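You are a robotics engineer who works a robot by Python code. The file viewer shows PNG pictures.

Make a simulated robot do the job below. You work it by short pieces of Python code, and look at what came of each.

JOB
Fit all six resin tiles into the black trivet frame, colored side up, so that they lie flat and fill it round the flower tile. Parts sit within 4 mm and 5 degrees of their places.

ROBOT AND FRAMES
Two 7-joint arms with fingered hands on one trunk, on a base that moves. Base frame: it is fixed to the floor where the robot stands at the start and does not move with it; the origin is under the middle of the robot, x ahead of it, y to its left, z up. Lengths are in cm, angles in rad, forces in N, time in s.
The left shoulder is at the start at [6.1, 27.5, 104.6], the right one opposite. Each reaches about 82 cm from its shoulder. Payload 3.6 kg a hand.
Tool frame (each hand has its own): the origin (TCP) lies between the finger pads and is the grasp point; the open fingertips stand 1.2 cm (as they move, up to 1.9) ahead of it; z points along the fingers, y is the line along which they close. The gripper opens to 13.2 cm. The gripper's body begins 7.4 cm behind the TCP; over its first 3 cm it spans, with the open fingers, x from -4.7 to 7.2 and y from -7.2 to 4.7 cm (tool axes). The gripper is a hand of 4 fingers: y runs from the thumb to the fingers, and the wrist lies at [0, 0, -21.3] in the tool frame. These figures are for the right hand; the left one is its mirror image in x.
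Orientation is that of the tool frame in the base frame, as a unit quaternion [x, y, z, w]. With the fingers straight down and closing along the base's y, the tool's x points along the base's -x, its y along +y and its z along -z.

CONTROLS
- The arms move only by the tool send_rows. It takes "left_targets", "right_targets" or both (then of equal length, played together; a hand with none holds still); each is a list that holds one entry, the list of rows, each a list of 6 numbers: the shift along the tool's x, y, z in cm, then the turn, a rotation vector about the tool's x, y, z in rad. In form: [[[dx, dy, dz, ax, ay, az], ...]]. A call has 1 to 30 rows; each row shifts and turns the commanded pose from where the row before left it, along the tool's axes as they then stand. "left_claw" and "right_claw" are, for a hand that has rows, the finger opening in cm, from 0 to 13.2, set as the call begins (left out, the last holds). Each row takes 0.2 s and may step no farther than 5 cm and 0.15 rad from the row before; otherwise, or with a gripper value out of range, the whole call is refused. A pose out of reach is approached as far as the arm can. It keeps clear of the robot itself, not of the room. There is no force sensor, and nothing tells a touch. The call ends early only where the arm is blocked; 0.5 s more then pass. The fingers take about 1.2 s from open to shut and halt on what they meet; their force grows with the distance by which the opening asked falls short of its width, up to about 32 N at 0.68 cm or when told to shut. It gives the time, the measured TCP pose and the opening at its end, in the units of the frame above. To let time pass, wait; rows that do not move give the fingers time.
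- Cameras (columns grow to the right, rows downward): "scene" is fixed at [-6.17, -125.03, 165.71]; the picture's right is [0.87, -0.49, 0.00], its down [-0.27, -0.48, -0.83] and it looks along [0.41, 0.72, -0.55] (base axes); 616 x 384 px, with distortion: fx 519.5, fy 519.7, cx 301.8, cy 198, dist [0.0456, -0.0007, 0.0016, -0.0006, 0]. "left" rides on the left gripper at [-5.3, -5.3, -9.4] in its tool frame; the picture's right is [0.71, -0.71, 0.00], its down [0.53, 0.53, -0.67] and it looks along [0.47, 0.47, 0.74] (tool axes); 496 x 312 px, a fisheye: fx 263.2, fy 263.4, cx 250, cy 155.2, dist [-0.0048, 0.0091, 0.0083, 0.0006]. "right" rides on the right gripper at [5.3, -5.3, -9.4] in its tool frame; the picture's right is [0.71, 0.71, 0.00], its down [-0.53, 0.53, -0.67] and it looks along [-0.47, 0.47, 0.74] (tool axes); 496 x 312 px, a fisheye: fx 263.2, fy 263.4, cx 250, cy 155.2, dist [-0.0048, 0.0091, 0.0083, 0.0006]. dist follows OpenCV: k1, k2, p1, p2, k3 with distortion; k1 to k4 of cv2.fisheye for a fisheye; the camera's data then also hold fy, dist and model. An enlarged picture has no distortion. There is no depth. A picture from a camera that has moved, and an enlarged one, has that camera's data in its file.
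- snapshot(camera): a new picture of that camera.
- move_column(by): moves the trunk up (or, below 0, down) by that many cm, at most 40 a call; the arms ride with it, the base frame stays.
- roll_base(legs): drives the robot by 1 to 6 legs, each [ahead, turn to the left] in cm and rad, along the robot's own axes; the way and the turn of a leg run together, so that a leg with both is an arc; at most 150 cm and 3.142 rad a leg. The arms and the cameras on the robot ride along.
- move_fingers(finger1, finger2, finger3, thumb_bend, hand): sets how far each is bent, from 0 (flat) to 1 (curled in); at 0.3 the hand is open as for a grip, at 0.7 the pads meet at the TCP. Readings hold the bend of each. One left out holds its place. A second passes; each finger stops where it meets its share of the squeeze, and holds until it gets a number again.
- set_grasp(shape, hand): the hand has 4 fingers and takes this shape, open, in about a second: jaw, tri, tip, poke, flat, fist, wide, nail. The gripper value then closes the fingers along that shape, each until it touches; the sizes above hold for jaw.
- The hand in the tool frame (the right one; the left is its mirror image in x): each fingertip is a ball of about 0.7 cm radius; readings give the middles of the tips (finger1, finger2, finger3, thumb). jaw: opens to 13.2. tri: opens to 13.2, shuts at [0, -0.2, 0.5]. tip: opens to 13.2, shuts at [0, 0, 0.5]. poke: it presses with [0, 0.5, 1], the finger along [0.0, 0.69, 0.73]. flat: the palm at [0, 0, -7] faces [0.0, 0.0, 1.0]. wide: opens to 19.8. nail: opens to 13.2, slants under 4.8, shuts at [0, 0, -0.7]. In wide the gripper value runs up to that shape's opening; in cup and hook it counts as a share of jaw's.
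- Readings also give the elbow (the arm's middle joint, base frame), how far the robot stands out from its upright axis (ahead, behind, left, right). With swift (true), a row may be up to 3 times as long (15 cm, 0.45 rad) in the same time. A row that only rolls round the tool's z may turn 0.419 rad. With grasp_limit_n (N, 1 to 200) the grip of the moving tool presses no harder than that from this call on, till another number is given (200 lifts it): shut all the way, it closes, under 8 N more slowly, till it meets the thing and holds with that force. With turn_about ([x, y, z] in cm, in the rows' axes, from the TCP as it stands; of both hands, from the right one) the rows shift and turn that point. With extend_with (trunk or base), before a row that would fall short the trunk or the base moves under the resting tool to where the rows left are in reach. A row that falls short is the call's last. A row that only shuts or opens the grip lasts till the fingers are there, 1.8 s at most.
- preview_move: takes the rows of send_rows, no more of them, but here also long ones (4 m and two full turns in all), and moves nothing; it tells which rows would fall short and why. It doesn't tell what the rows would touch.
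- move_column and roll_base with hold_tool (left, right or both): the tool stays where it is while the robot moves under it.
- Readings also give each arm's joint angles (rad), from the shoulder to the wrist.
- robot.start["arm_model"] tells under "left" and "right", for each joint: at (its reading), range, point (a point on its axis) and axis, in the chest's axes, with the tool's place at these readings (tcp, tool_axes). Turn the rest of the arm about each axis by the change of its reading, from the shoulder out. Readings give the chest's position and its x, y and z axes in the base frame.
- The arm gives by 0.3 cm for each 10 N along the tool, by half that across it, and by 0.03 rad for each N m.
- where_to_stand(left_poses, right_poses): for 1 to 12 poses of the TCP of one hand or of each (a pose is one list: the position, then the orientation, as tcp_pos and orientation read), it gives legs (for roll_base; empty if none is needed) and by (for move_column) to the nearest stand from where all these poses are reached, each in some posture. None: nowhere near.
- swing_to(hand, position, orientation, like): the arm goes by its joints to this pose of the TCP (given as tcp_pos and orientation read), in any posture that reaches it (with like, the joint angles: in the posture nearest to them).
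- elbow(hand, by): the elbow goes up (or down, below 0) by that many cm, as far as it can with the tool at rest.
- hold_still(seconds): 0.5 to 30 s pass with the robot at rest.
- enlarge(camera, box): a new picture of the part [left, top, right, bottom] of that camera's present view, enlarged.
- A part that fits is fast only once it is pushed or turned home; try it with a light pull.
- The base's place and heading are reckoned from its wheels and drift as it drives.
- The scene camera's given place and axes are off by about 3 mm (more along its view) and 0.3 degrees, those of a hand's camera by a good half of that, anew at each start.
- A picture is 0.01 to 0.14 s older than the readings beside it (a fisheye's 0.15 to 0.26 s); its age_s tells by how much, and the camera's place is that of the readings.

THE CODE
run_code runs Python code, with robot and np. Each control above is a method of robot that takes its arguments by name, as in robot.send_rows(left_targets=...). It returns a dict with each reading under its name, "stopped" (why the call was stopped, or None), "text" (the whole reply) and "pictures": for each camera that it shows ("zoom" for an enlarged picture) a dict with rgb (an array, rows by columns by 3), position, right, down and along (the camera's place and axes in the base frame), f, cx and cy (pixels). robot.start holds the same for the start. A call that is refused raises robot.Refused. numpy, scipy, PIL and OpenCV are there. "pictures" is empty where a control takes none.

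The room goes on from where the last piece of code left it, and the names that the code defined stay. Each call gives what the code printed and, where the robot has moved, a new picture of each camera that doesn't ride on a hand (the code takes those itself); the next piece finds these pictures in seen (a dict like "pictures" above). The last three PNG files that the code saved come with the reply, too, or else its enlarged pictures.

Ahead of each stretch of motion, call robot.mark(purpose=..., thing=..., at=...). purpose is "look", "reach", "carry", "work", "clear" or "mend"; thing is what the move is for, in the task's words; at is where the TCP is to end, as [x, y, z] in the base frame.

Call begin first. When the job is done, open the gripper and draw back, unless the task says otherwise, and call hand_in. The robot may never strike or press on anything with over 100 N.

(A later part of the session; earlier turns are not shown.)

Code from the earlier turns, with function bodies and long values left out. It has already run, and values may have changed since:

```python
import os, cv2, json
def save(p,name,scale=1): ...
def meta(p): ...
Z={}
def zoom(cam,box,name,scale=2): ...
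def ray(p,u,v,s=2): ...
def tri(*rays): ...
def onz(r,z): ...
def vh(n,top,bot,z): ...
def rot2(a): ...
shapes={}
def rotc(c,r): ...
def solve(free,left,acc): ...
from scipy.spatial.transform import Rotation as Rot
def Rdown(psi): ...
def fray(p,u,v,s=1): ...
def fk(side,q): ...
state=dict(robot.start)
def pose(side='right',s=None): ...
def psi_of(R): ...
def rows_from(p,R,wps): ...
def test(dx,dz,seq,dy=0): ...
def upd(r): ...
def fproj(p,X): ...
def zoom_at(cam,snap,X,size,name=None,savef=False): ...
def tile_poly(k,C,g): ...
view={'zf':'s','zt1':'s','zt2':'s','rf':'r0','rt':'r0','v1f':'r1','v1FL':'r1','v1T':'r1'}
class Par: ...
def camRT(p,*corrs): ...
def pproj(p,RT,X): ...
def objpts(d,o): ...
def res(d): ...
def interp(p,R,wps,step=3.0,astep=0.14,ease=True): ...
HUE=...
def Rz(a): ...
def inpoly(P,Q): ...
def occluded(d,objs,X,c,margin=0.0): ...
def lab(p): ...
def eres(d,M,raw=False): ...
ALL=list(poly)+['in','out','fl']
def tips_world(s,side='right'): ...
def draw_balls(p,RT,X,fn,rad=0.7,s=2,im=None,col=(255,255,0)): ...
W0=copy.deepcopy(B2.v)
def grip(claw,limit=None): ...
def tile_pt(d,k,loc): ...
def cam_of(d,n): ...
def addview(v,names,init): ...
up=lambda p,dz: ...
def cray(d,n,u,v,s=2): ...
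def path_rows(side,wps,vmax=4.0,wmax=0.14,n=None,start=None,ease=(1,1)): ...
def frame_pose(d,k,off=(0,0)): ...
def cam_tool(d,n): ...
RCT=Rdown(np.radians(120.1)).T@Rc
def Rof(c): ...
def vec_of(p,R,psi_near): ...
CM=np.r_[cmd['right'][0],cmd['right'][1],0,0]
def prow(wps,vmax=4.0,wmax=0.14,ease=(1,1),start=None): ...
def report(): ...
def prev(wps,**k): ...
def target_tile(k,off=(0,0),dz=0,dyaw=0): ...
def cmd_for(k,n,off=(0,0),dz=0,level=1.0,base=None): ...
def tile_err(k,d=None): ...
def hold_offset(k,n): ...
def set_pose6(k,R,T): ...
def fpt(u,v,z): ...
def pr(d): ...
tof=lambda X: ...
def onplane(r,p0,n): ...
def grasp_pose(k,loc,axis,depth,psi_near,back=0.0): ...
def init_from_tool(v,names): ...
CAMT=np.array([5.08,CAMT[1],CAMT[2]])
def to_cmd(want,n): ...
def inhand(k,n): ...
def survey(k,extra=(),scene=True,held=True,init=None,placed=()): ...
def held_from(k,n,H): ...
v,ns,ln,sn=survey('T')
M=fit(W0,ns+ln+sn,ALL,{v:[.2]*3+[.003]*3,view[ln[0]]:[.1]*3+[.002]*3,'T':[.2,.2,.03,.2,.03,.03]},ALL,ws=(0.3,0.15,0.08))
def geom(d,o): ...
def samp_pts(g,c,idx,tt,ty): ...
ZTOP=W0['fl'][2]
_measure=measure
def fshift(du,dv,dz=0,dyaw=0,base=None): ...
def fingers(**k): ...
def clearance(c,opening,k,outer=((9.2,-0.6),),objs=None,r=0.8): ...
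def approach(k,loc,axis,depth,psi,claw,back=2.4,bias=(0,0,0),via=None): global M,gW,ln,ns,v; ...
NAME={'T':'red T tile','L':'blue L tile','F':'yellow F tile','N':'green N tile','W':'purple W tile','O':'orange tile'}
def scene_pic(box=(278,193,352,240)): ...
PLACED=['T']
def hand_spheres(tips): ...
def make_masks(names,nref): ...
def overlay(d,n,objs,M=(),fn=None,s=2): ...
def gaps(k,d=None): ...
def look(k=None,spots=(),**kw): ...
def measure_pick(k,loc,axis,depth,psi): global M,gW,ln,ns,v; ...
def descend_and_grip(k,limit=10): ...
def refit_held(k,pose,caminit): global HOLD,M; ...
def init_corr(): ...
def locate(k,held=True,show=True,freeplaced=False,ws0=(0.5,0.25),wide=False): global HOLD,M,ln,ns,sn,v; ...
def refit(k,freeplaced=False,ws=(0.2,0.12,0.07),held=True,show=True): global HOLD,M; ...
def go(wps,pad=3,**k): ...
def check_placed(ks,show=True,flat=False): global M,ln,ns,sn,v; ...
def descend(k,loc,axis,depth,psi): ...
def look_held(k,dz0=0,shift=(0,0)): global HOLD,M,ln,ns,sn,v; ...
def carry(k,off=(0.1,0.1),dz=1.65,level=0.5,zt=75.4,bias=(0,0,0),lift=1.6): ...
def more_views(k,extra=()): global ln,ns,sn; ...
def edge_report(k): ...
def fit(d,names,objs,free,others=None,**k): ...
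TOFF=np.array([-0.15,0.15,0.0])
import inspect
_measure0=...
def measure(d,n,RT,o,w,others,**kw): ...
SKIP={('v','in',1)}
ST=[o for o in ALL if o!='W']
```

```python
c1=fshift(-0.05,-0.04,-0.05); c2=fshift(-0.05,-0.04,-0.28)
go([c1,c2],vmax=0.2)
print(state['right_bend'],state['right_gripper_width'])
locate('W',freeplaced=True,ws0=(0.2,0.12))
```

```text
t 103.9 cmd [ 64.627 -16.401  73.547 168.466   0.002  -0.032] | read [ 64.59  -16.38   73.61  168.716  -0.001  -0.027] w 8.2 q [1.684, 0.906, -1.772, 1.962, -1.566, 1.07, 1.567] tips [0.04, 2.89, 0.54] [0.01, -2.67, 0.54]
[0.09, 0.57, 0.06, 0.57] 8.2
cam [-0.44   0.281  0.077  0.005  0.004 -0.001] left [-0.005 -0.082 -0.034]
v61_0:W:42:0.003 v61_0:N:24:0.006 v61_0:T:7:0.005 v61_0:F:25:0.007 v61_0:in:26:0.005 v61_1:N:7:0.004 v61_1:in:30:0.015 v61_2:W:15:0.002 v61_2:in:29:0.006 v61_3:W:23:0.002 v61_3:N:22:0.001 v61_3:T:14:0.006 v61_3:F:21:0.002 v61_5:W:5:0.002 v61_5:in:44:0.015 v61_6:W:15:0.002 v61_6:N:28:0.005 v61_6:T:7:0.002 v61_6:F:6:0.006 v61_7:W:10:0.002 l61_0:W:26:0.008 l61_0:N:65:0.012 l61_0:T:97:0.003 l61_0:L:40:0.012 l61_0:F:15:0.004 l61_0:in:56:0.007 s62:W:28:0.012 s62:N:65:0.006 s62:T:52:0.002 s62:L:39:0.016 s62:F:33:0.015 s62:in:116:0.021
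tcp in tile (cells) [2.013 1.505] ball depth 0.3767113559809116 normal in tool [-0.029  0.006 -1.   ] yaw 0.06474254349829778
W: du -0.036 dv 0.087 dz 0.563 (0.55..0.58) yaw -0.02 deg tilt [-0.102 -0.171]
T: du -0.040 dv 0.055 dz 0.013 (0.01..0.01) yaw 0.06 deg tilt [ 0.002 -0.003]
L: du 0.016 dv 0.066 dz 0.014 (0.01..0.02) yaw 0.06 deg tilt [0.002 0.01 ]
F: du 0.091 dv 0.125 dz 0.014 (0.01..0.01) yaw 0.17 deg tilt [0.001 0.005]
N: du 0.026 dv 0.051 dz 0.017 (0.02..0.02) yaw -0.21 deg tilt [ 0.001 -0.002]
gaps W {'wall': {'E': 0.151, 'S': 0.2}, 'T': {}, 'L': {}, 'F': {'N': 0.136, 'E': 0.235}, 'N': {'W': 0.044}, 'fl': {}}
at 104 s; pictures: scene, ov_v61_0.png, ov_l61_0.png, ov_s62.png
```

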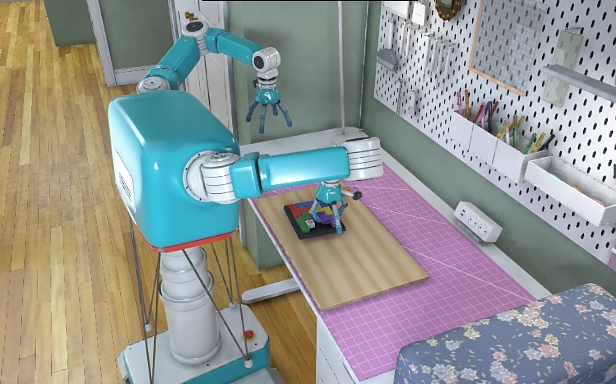

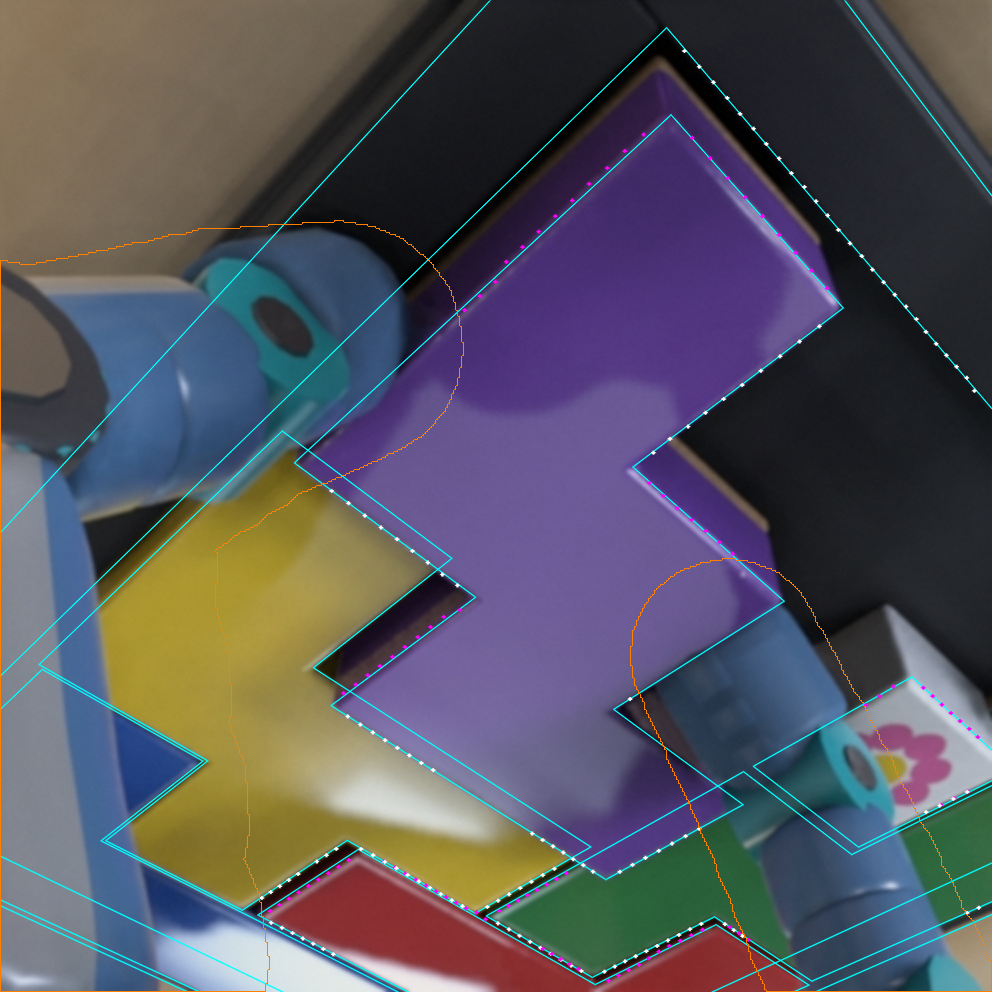

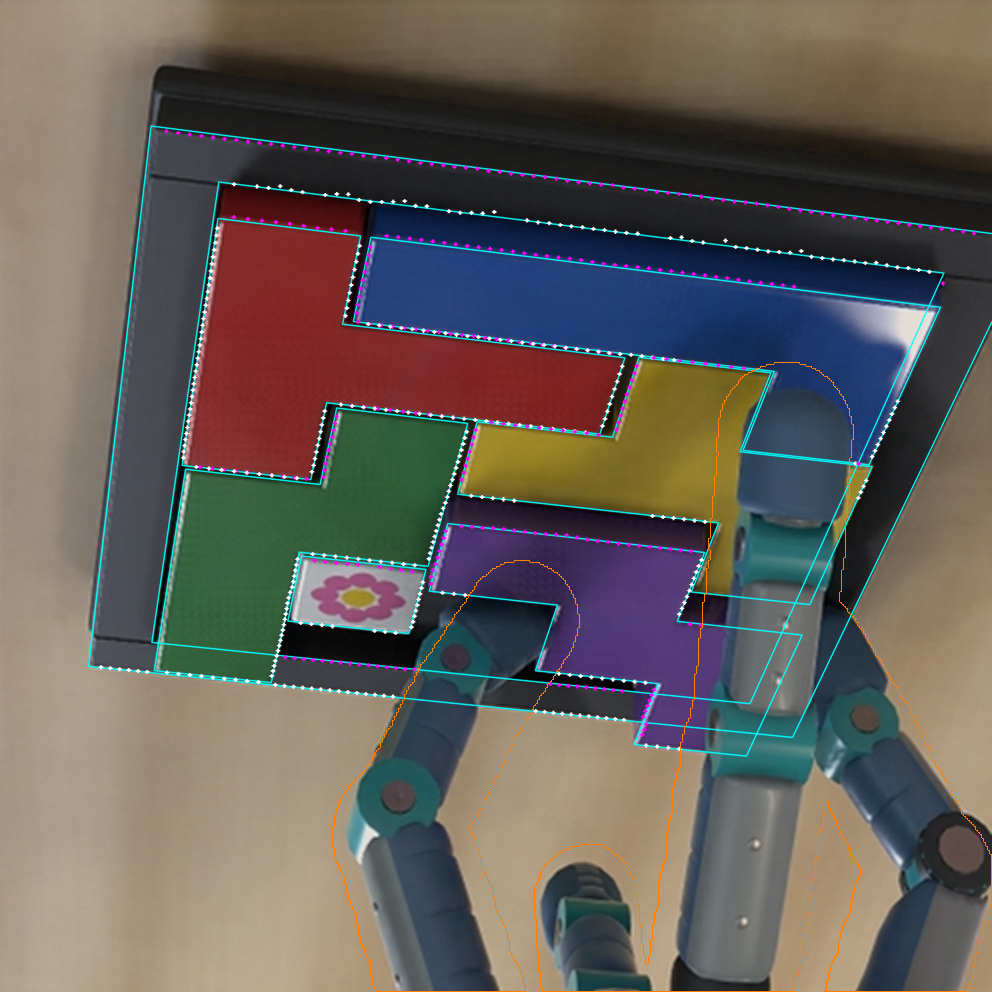

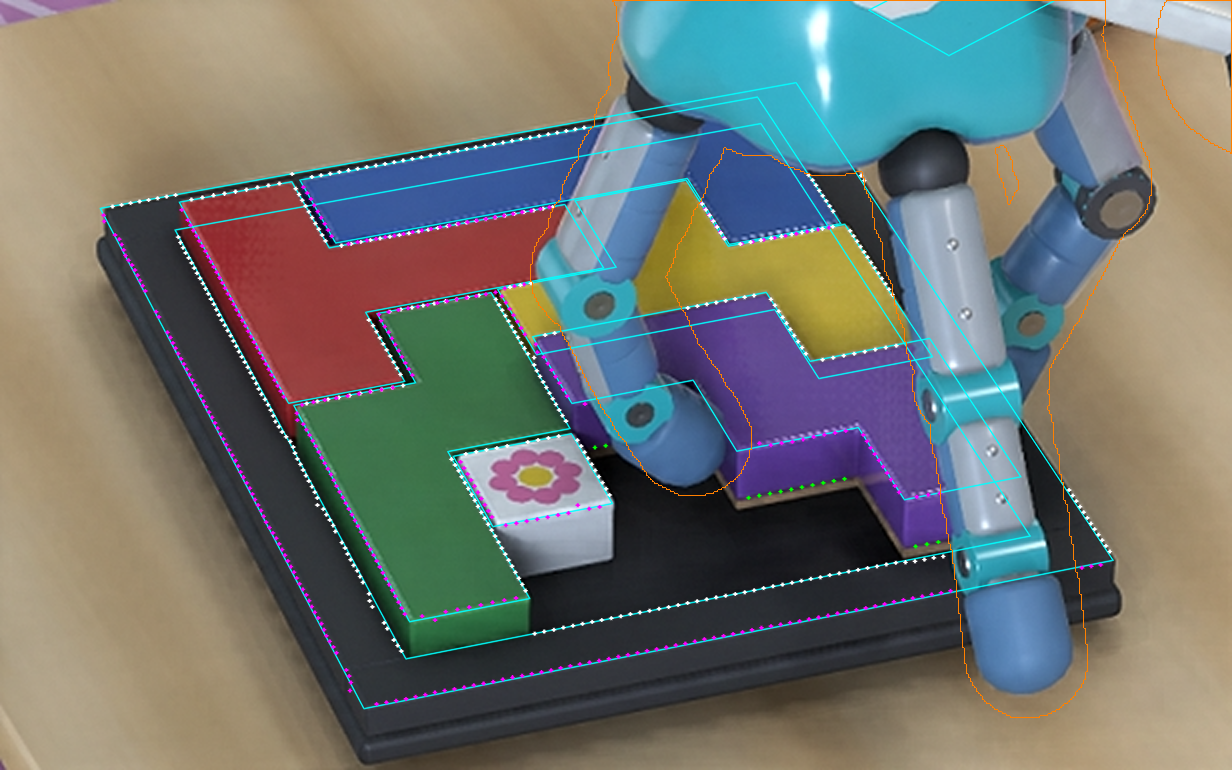

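```python
go([fshift(0.075,0.04,-0.05)],vmax=0.2)
print(state['right_bend'],state['right_gripper_width'])
locate('W',freeplaced=True,ws0=(0.2,0.12),show=False)
overlay(W0,ns[0],ALL,M)
```

```text
t 105.0 cmd [ 64.709 -16.377  73.497 168.466   0.002  -0.032] | read [ 64.65  -16.32   73.54  168.716  -0.001  -0.027] w 8.24 q [1.684, 0.904, -1.77, 1.958, -1.566, 1.07, 1.567] tips [0.04, 2.89, 0.54] [0.01, -2.67, 0.54]
[0.08, 0.57, 0.06, 0.57] 8.24
cam [-0.36   0.456  0.096  0.006  0.005  0.002] left [-0.005 -0.084 -0.036]
v63_0:W:42:0.003 v63_0:N:23:0.005 v63_0:T:7:0.005 v63_0:F:22:0.007 v63_0:in:26:0.005 v63_1:N:6:0.003 v63_1:in:28:0.014 v63_2:W:15:0.001 v63_2:in:32:0.011 v63_3:W:21:0.001 v63_3:N:20:0.001 v63_3:T:12:0.006 v63_3:F:17:0.002 v63_5:W:4:0.002 v63_5:in:44:0.012 v63_6:W:16:0.002 v63_6:N:26:0.005 v63_6:T:5:0.004 v63_6:F:5:0.009 v63_7:W:12:0.001 l63_0:W:26:0.008 l63_0:N:65:0.012 l63_0:T:97:0.004 l63_0:L:48:0.010 l63_0:F:19:0.004 l63_0:in:62:0.007 s64:W:28:0.009 s64:N:65:0.006 s64:T:52:0.002 s64:L:40:0.015 s64:F:34:0.012 s64:in:115:0.021
tcp in tile (cells) [2.015 1.505] ball depth 0.37374997644187324 normal in tool [-0.029  0.006 -1.   ] yaw 0.0459595387362981
W: du 0.013 dv 0.152 dz 0.548 (0.52..0.57) yaw -0.01 deg tilt [-0.139 -0.225]
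T: du -0.042 dv 0.054 dz 0.012 (0.01..0.01) yaw 0.05 deg tilt [ 0.004 -0.005]
L: du 0.014 dv 0.063 dz 0.015 (0.01..0.02) yaw 0.05 deg tilt [0.003 0.014]
F: du 0.092 dv 0.122 dz 0.014 (0.01..0.01) yaw 0.13 deg tilt [0.002 0.007]
N: du 0.026 dv 0.047 dz 0.018 (0.02..0.02) yaw -0.21 deg tilt [ 0.002 -0.002]
gaps W {'wall': {'E': 0.101, 'S': 0.265}, 'T': {}, 'L': {}, 'F': {'N': 0.073, 'E': 0.185}, 'N': {'W': 0.093}, 'fl': {}}
at 105 s; pictures: scene, ov_v63_0.png
```

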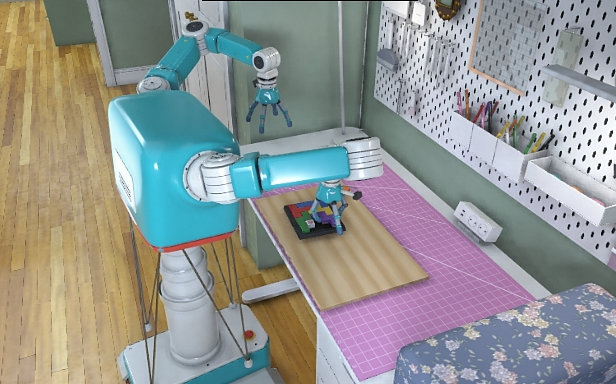

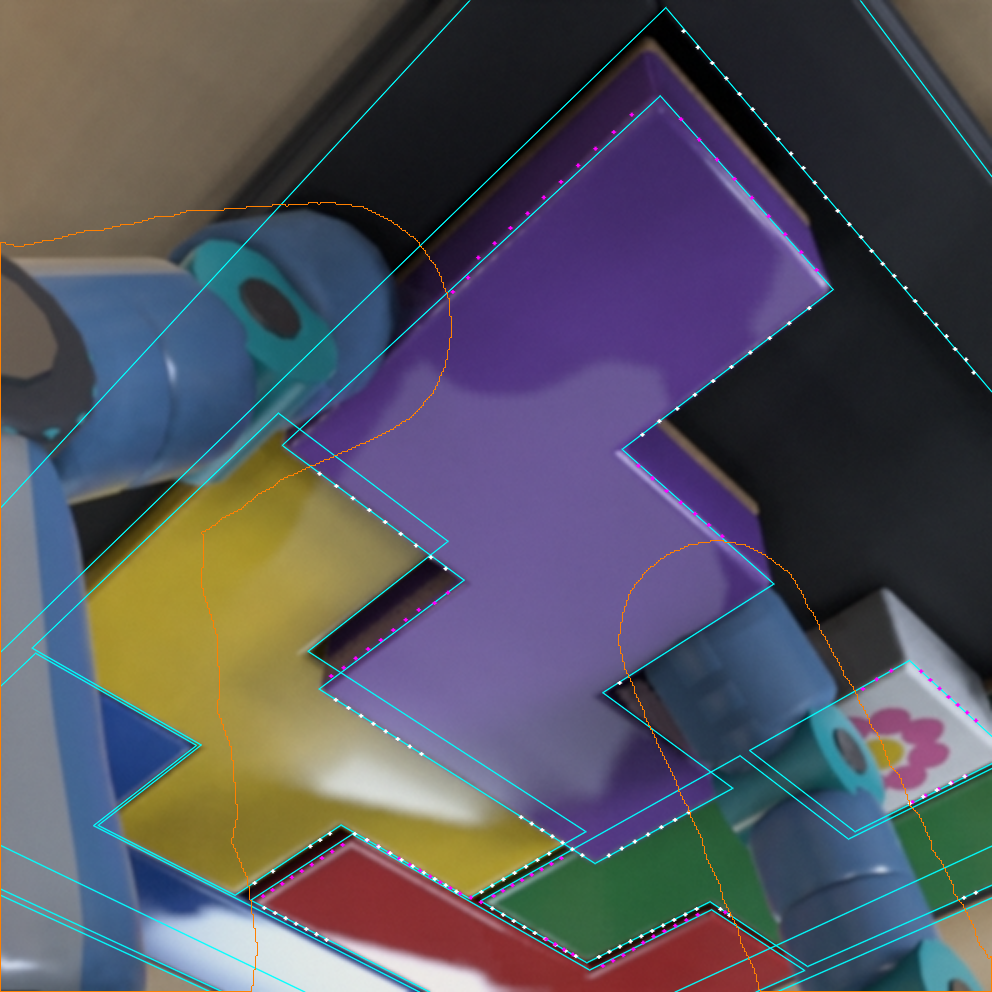

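```python
go([fshift(0.045,0.0,-0.02)],vmax=0.2,pad=1)
robot.mark(purpose='clear',thing=NAME['W'],at=[*map(float,CM[:3])])
grip(5.6)
print(state['right_bend'],state['right_fingertips'])
W0['W']=target_tile('W',(0.05,0.15))['W']
if 'W' not in PLACED: PLACED.append('W')
robot.hold_still(seconds=0.5) if False else None
check_placed(['W','F','N','L','T']); gaps('W')
```

```text
t 105.7 cmd [ 64.753 -16.386  73.477 168.466   0.002  -0.032] | read [ 64.66  -16.28   73.5   168.716  -0.001  -0.027] w 8.24 q [1.682, 0.902, -1.772, 1.955, -1.566, 1.07, 1.564] tips [0.04, 2.89, 0.54] [0.01, -2.67, 0.54]
t 106.9 cmd [ 64.753 -16.386  73.477 168.466   0.002  -0.032] | read [ 64.65  -16.27   73.51  168.716  -0.001  -0.027] w 5.59 q [1.682, 0.902, -1.77, 1.955, -1.566, 1.07, 1.564] tips [0.05, 3.4, 0.53] [-0.03, -3.41, 0.48]
[0.08, 0.53, 0.02, 0.53] [[9.3, -0.07, -0.58], [0.05, 3.4, 0.53], [-9.71, -0.05, -0.99], [-0.03, -3.41, 0.48]]
W: du 0.085 dv 0.102 dz 0.023 (0.01..0.04) yaw -0.26 deg tilt [-0.207  0.163]
F: du 0.083 dv 0.112 dz 0.016 (0.02..0.02) yaw 0.08 deg tilt [0.002 0.008]
N: du 0.029 dv 0.046 dz 0.018 (0.02..0.02) yaw -0.24 deg tilt [ 0.003 -0.003]
L: du 0.009 dv 0.064 dz 0.016 (0.01..0.02) yaw 0.08 deg tilt [0.004 0.019]
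T: du -0.043 dv 0.051 dz 0.012 (0.01..0.01) yaw 0.06 deg tilt [ 0.006 -0.006]
gaps W {'wall': {'E': 0.035, 'S': 0.2}, 'T': {}, 'L': {}, 'F': {'N': 0.1, 'E': 0.098}, 'N': {'W': 0.166}, 'fl': {}}
at 107 s; pictures: scene, ov_v65_0.png, ov_l65_0.png, ov_s66.png
```

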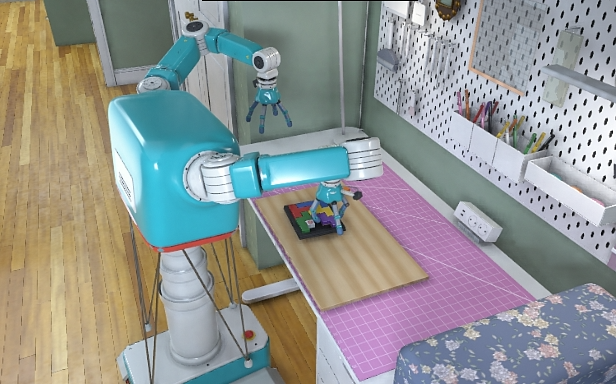

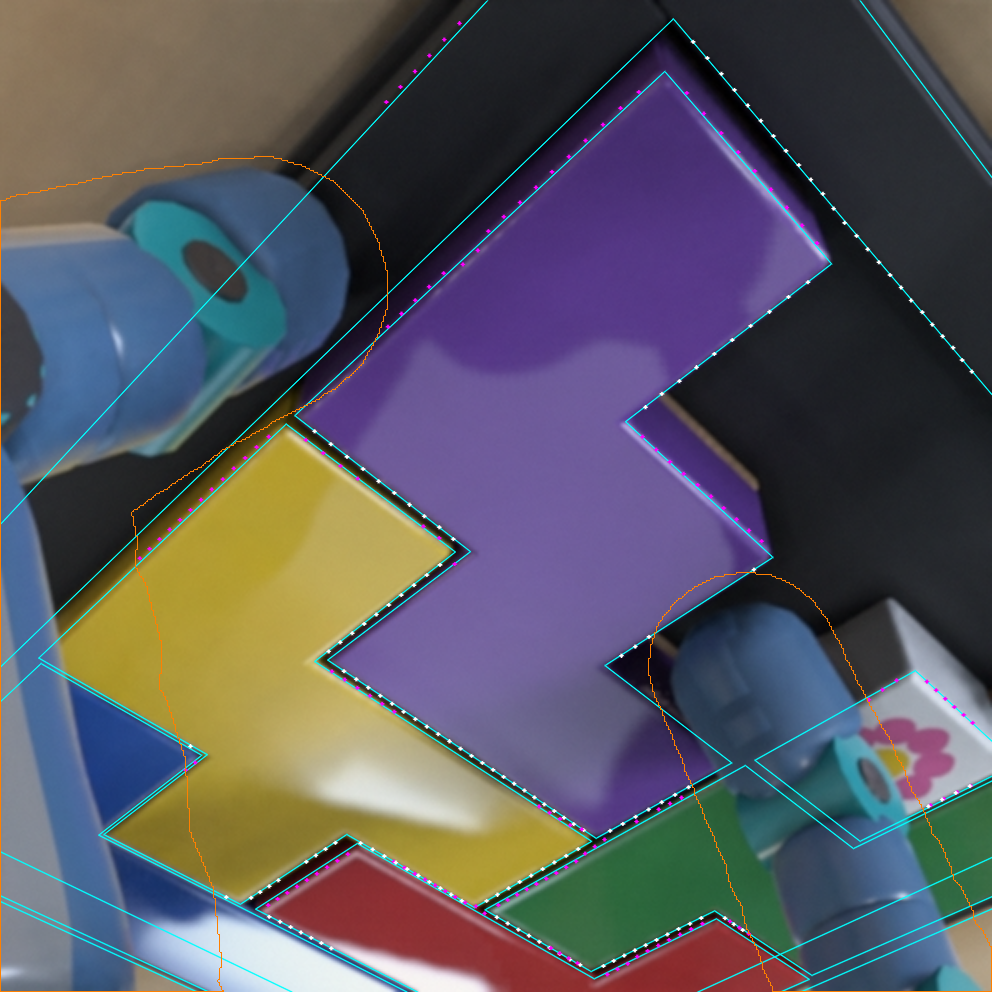

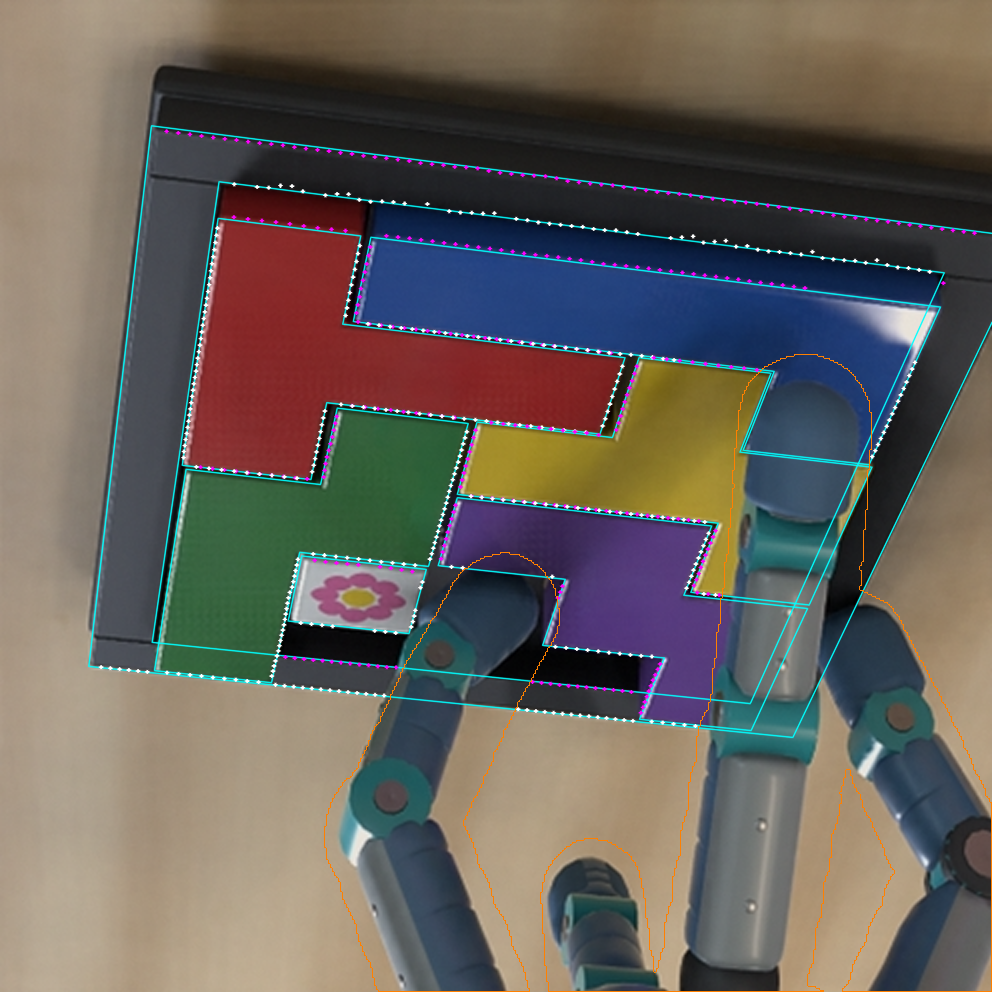

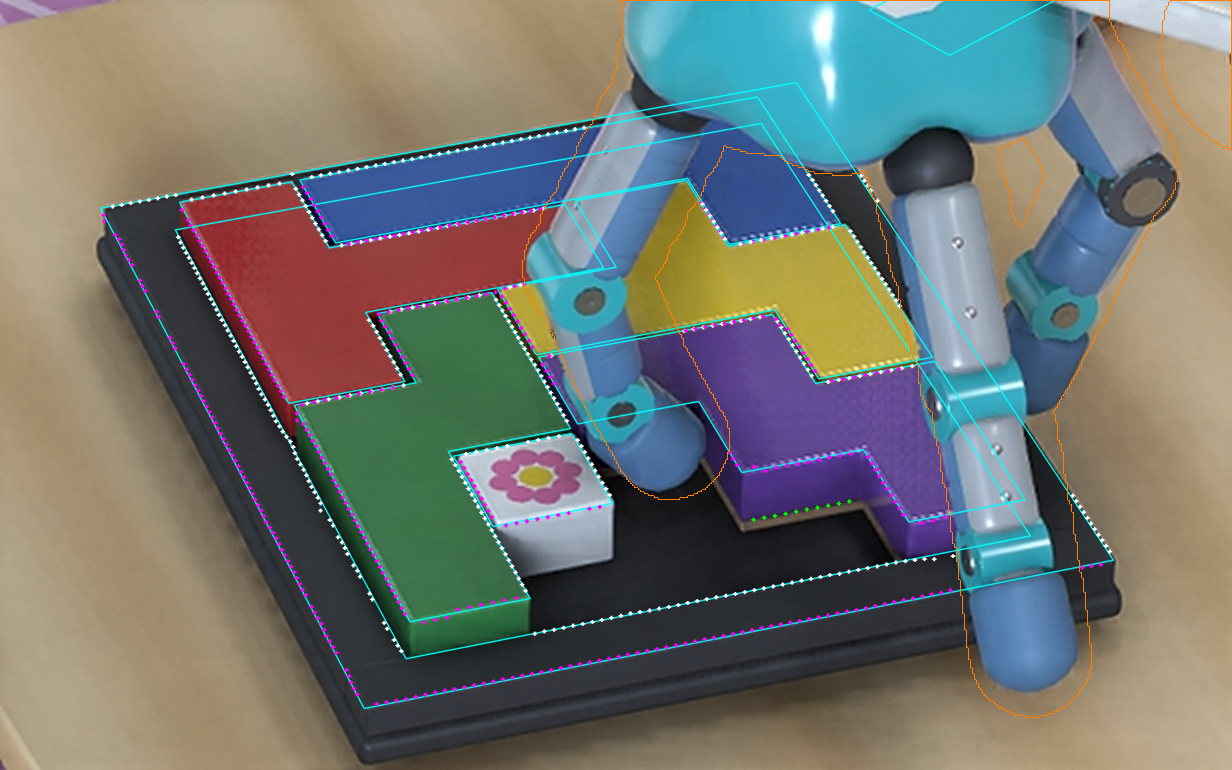

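```python
for k in PLACED: W0[k][3]=ZTOP+0.012; W0[k][4:]=0
SKIP=set()
g=grasp_pose('O',(1.5,0.66),0,0.25,193); print(g)
clearance(g,8.6,'O',outer=((9.2,-0.6),(7.3,0.5)))
d=target_tile('O',(0.03,0.0)); gaps('O',d)
print(shapes['O'],NAME)
```

```text
[ 77.071  -3.062  72.076 192.805   0.      0.   ]
[('thumb', 9, ''), ('f2', 1.31, 'out'), ('f1@9.2', 9, ''), ('f3@9.2', 9, ''), ('f1@7.3', 8.32, 'out'), ('f3@7.3', 9, '')]
gaps O {'wall': {'S': 0.117}, 'T': {}, 'L': {}, 'F': {}, 'N': {'W': 0.122}, 'W': {'E': 0.146, 'N': 0.208}, 'fl': {'W': 0.133, 'N': 0.083}}
[(0, 0), (1, 0), (1, 1), (2, 0)] {'T': 'red T tile', 'L': 'blue L tile', 'F': 'yellow F tile', 'N': 'green N tile', 'W': 'purple W tile', 'O': 'orange tile'}
at 107 s; pictures: none, as the robot has not moved
```

```python
robot.mark(purpose='clear',thing=NAME['W'],at=[float(CM[0]),float(CM[1]),float(CM[2]+2.2)])
go([fshift(0,0,2.2)],vmax=1.6,pad=0,ease=(1,0))
LOC=(1.5,0.66)
approach('O',LOC,0,0.26,193,8.6,back=2.0,bias=(0.12,-0.15,0.03))
```

```text
t 107.8 cmd [ 64.753 -16.386  75.677 168.466   0.002  -0.032] | read [ 64.8   -16.3    75.77  168.716  -0.001  -0.027] w 5.62 q [1.717, 0.929, -1.745, 1.974, -1.522, 1.103, 1.552] tips [0.05, 3.4, 0.53] [-0.01, -3.52, 0.42]
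t 109.9 cmd [ 77.191  -3.212  74.096 192.805   0.      0.   ] | read [ 77.12   -3.04   74.13  192.913  -0.      0.003] w 8.46 q [1.688, 0.342, -1.644, 1.052, -1.358, 1.267, 0.789] tips [0.02, 4.85, 0.48] [0.05, -4.97, 0.49]
tip [0.09, 0.44, 0.07, 0.45] [60.04, -24.99, 103.87]
   r67 [-0.382  0.252  0.939  0.001  0.005  0.039] +- [0.064 0.052 0.125 0.004 0.005 0.001]
   v67_0:O:30:0.019 v67_0:out:4:0.040 v67_1:in:9:0.069 v67_1:out:11:0.040 v67_2:out:6:0.054
tool [ 76.446  -2.597  73.356 191.188  -0.023   0.019] tool-cmd [-0.745  0.615 -0.74  -1.617 -0.023  0.019] grasp [ 77.071  -3.062  72.066 192.805   0.      0.   ]
at 110 s; pictures: scene, ov_v67_0.png
```

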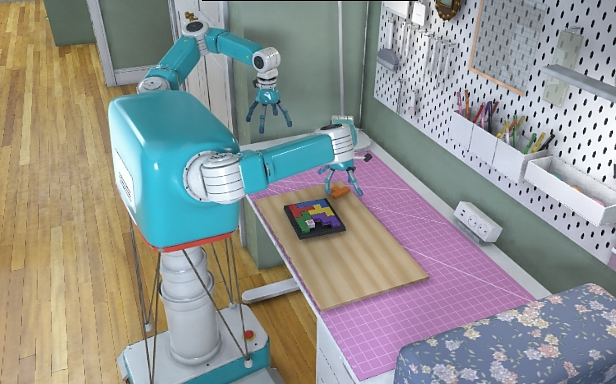

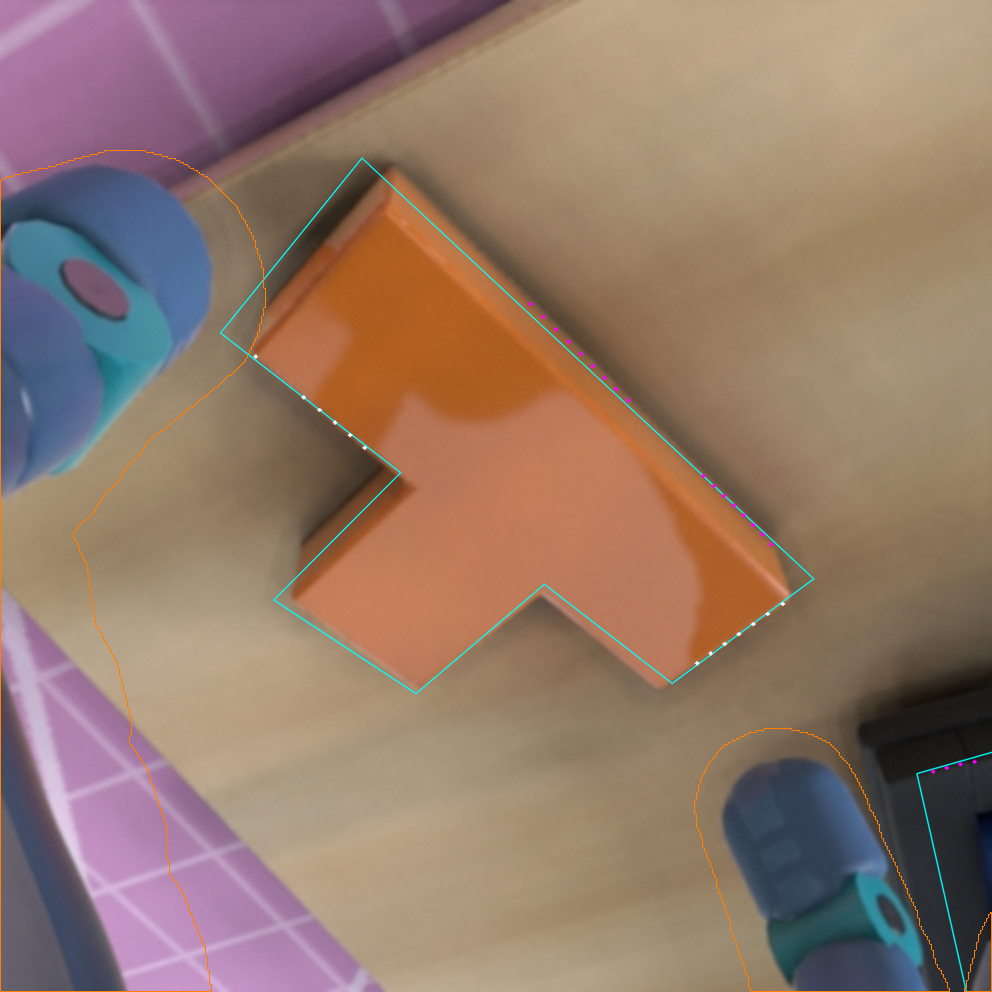

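```python
print(TOFF)
init_from_tool(v,ns); make_masks(ns,ns[0]); print(W0[v], vec_of(*cam_tool(W0,ns[0]),CM[3])-CM)
overlay(W0,ns[0],ALL,[]); overlay(W0,ns[1],ALL,[]); overlay(W0,ln[0],ALL,[])
```

```text
[-0.15  0.15  0.  ]
[-0.178  0.084 -0.249  0.005  0.001 -0.002] [ 0.  0.  0. -0.  0.  0.]
at 110 s; pictures: ov_v67_0.png, ov_v67_1.png, ov_l67_0.png
```

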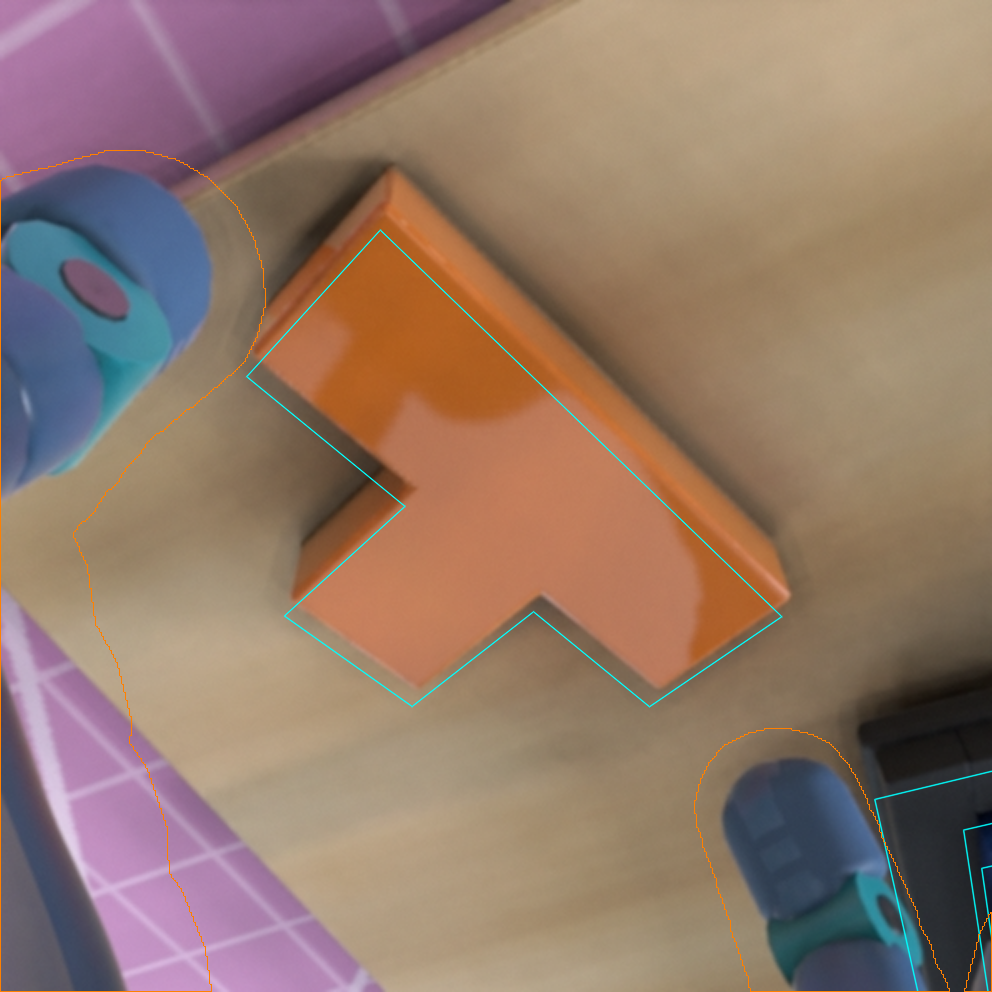

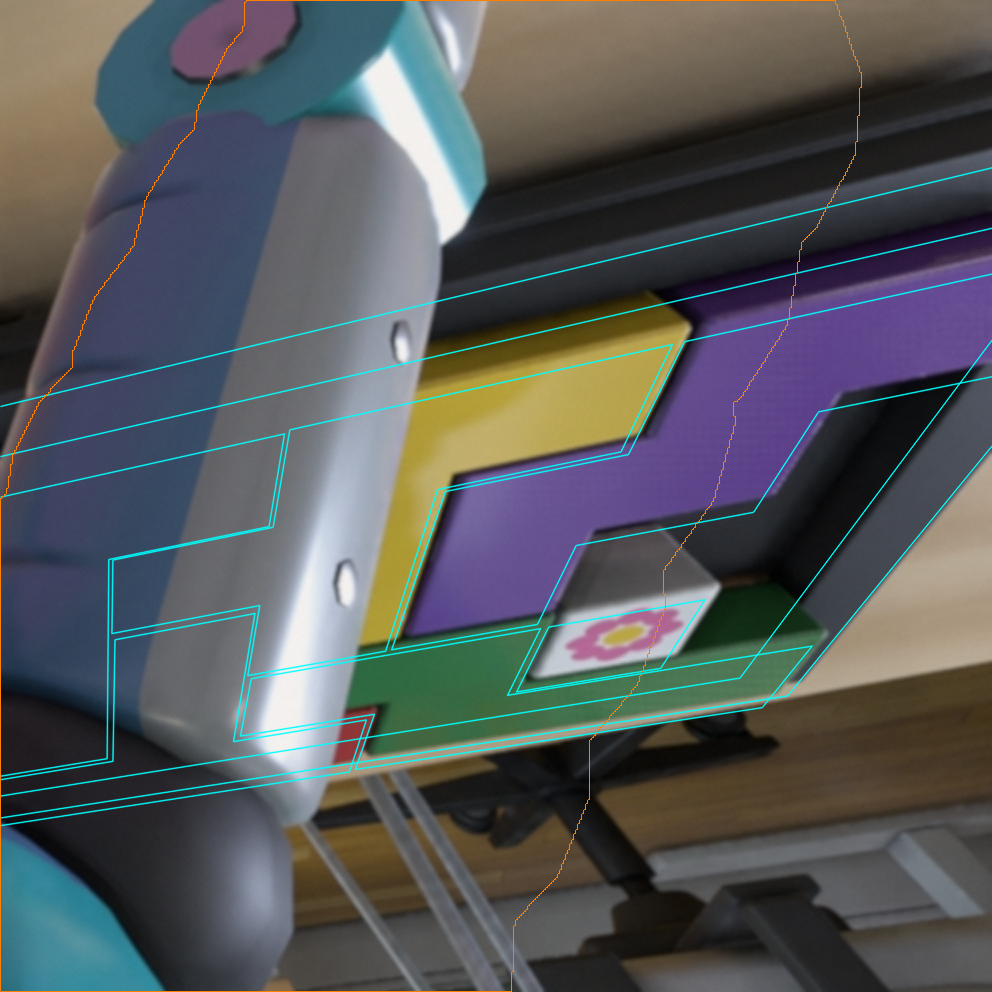

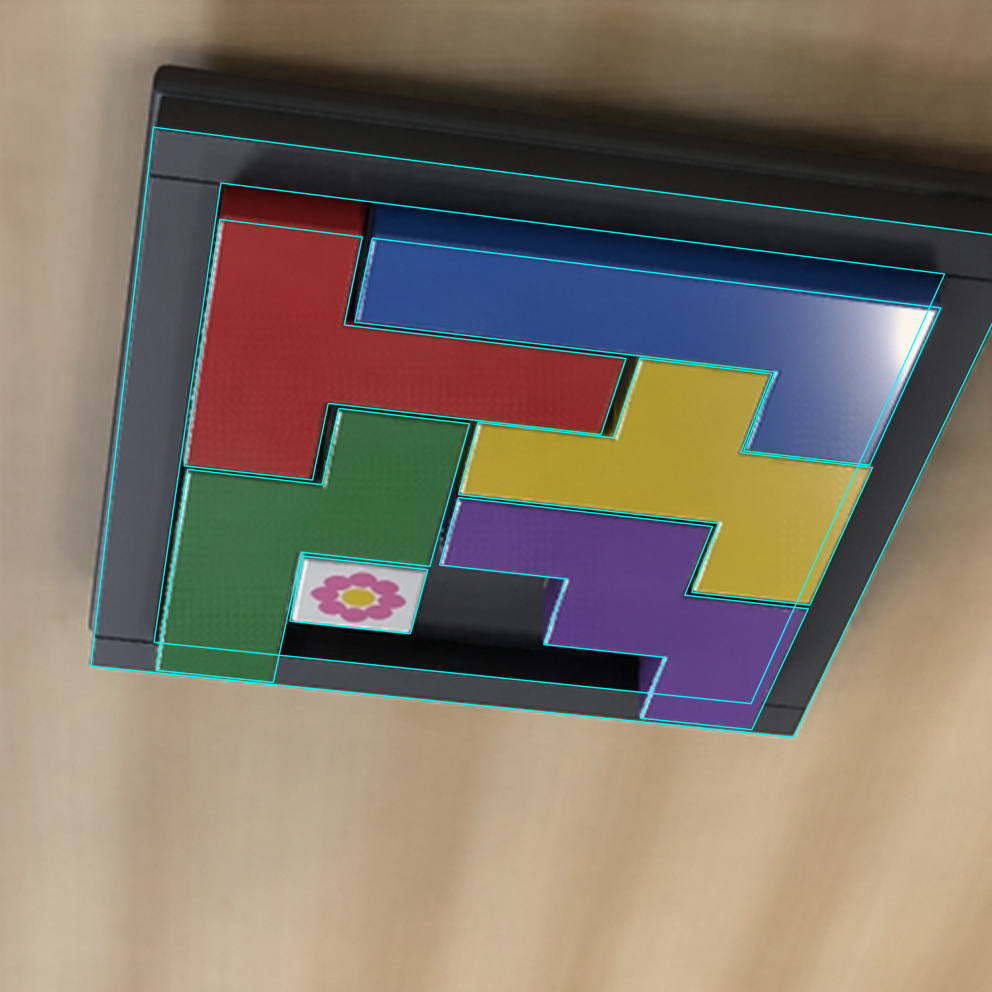

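```python
def init_off(v,names,toff):
    R=Rof(CM); Rc=R@RCT; tc=CM[:3]+np.array(toff)+R@CAMT; R0_,t0_=camRT(Z[names[0]])
    W0[v]=np.r_[R0_.T@(tc-t0_),Rot.from_matrix(R0_.T@Rc).as_rotvec()]
init_off(v,ns,(-0.1,0.38,0)); make_masks(ns,ns[0])
M=fit(W0,ns,['O'],{v:[.2]*3+[.003]*3},ALL,ws=(0.22,0.15),verbose=False,types=(0,))
M=fit(W0,ns,ALL,{v:[.2]*3+[.003]*3},ALL,ws=(0.15,0.12,0.08))
tool=vec_of(*cam_tool(W0,ns[0]),CM[3]); print('tool',tool,'tool-cmd',tool-CM,'grasp',gW)
overlay(W0,ns[0],ALL,M); overlay(W0,ns[1],ALL,M)
```

```text
r67 [-0.32   0.285  0.099  0.003  0.007  0.002] +- [0.012 0.011 0.025 0.001 0.001 0.   ]
   v67_0:O:57:0.009 v67_0:in:3:0.040 v67_0:out:6:0.013 v67_1:W:30:0.036 v67_1:N:40:0.042 v67_1:in:45:0.045 v67_1:out:48:0.017 v67_1:fl:14:0.018 v67_2:N:17:0.009 v67_2:L:4:0.077 v67_2:in:11:0.049 v67_2:out:14:0.012 v67_2:fl:14:0.016
tool [ 76.892  -2.943  73.984 192.836  -0.006   0.004] tool-cmd [-0.299  0.269 -0.112  0.031 -0.006  0.004] grasp [ 77.071  -3.062  72.066 192.805   0.      0.   ]
at 110 s; pictures: ov_v67_0.png, ov_v67_1.png
```

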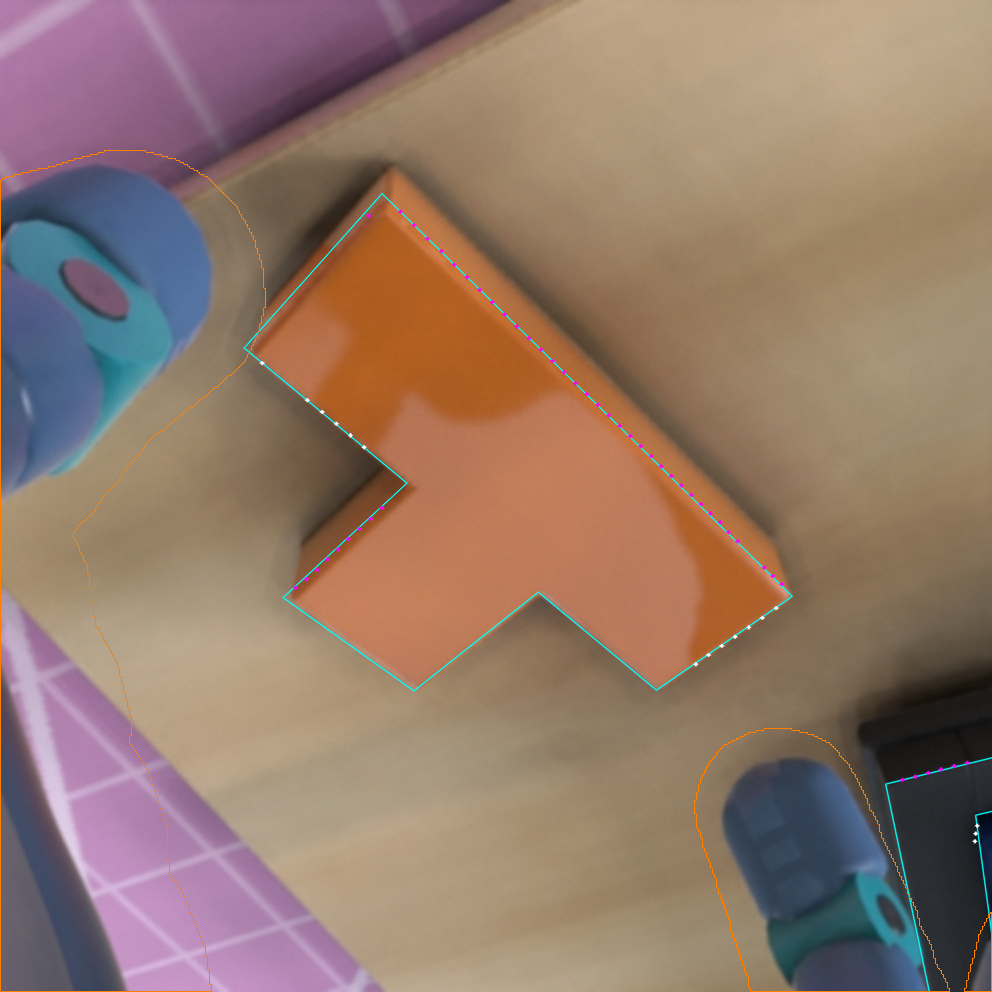

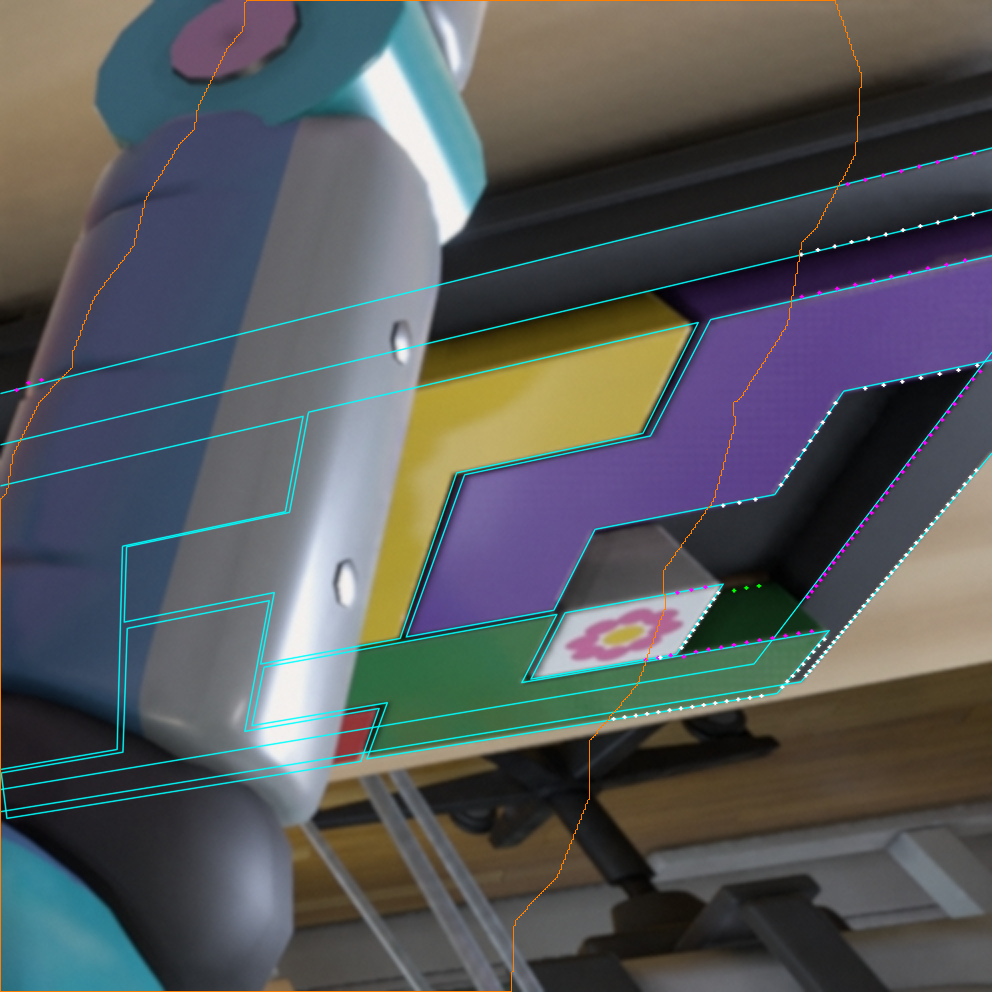

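```python
src=inspect.getsource(_measure).replace("def measure(","def _measure(").replace("(0.62 if o in'LFO' else 0.4)","(0.62 if o in'LF' else 0.45 if o=='O' else 0.4)")
_measure_src=src; exec(src,globals())
print(HUE['O'], cv2.cvtColor(np.float32([[HUE['O']]])/255,cv2.COLOR_RGB2Lab))
SL=robot.snapshot(camera='left')['pictures']['left']
zoom_at('left',SL,gW[:3],70,'l67_o'); view['l67_o']=view[ln[0]]
S0=robot.start['pictures']['scene']; q=pproj(S0,camRT(S0),gW[:3])[0]
sn=[scene_pic([int(q[0]-35),int(q[1]-24),int(q[0]+35),int(q[1]+20)])]
make_masks(ns+['l67_o']+sn,ns[0])
o_old=W0['O'].copy()
M=fit(W0,ns+['l67_o']+sn,ALL,{v:[.2]*3+[.003]*3,'O':[.1,.1,.01]},ALL,ws=(0.15,0.12,0.08))
print(W0['O']-o_old)
gW=grasp_pose('O',LOC,0,0.26,193)
tool=vec_of(*cam_tool(W0,ns[0]),CM[3]); print('tool',tool,'tool-cmd',tool-CM,'grasp',gW)
overlay(W0,ns[0],ALL,M); overlay(W0,'l67_o',ALL,M); overlay(W0,sn[0],ALL,M)
```

```text
(220, 115, 45) [[[59.454 36.422 54.438]]]
   r67 [-0.346  0.282  0.04   0.004  0.006  0.002] +- [0.013 0.012 0.021 0.001 0.001 0.   ]
   O [73.943 -5.426  0.229] +- [0.008 0.006 0.001]
   v67_0:O:103:0.007 v67_0:out:6:0.024 v67_1:W:30:0.038 v67_1:N:39:0.038 v67_1:in:45:0.049 v67_1:out:47:0.018 v67_1:fl:14:0.015 v67_2:N:18:0.005 v67_2:in:8:0.063 v67_2:out:13:0.012 v67_2:fl:15:0.014 l67_o:O:64:0.018 s68:T:9:0.010 s68:O:144:0.012 s68:L:87:0.035 s68:F:17:0.004 s68:out:31:0.006
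[ 0.031 -0.021  0.005]
tool [ 76.951  -2.936  74.022 192.786  -0.005   0.004] tool-cmd [-0.24   0.277 -0.074 -0.019 -0.005  0.004] grasp [ 77.09   -3.067  72.066 193.113   0.      0.   ]
at 110 s; pictures: ov_v67_0.png, ov_l67_o.png, ov_s68.png
```

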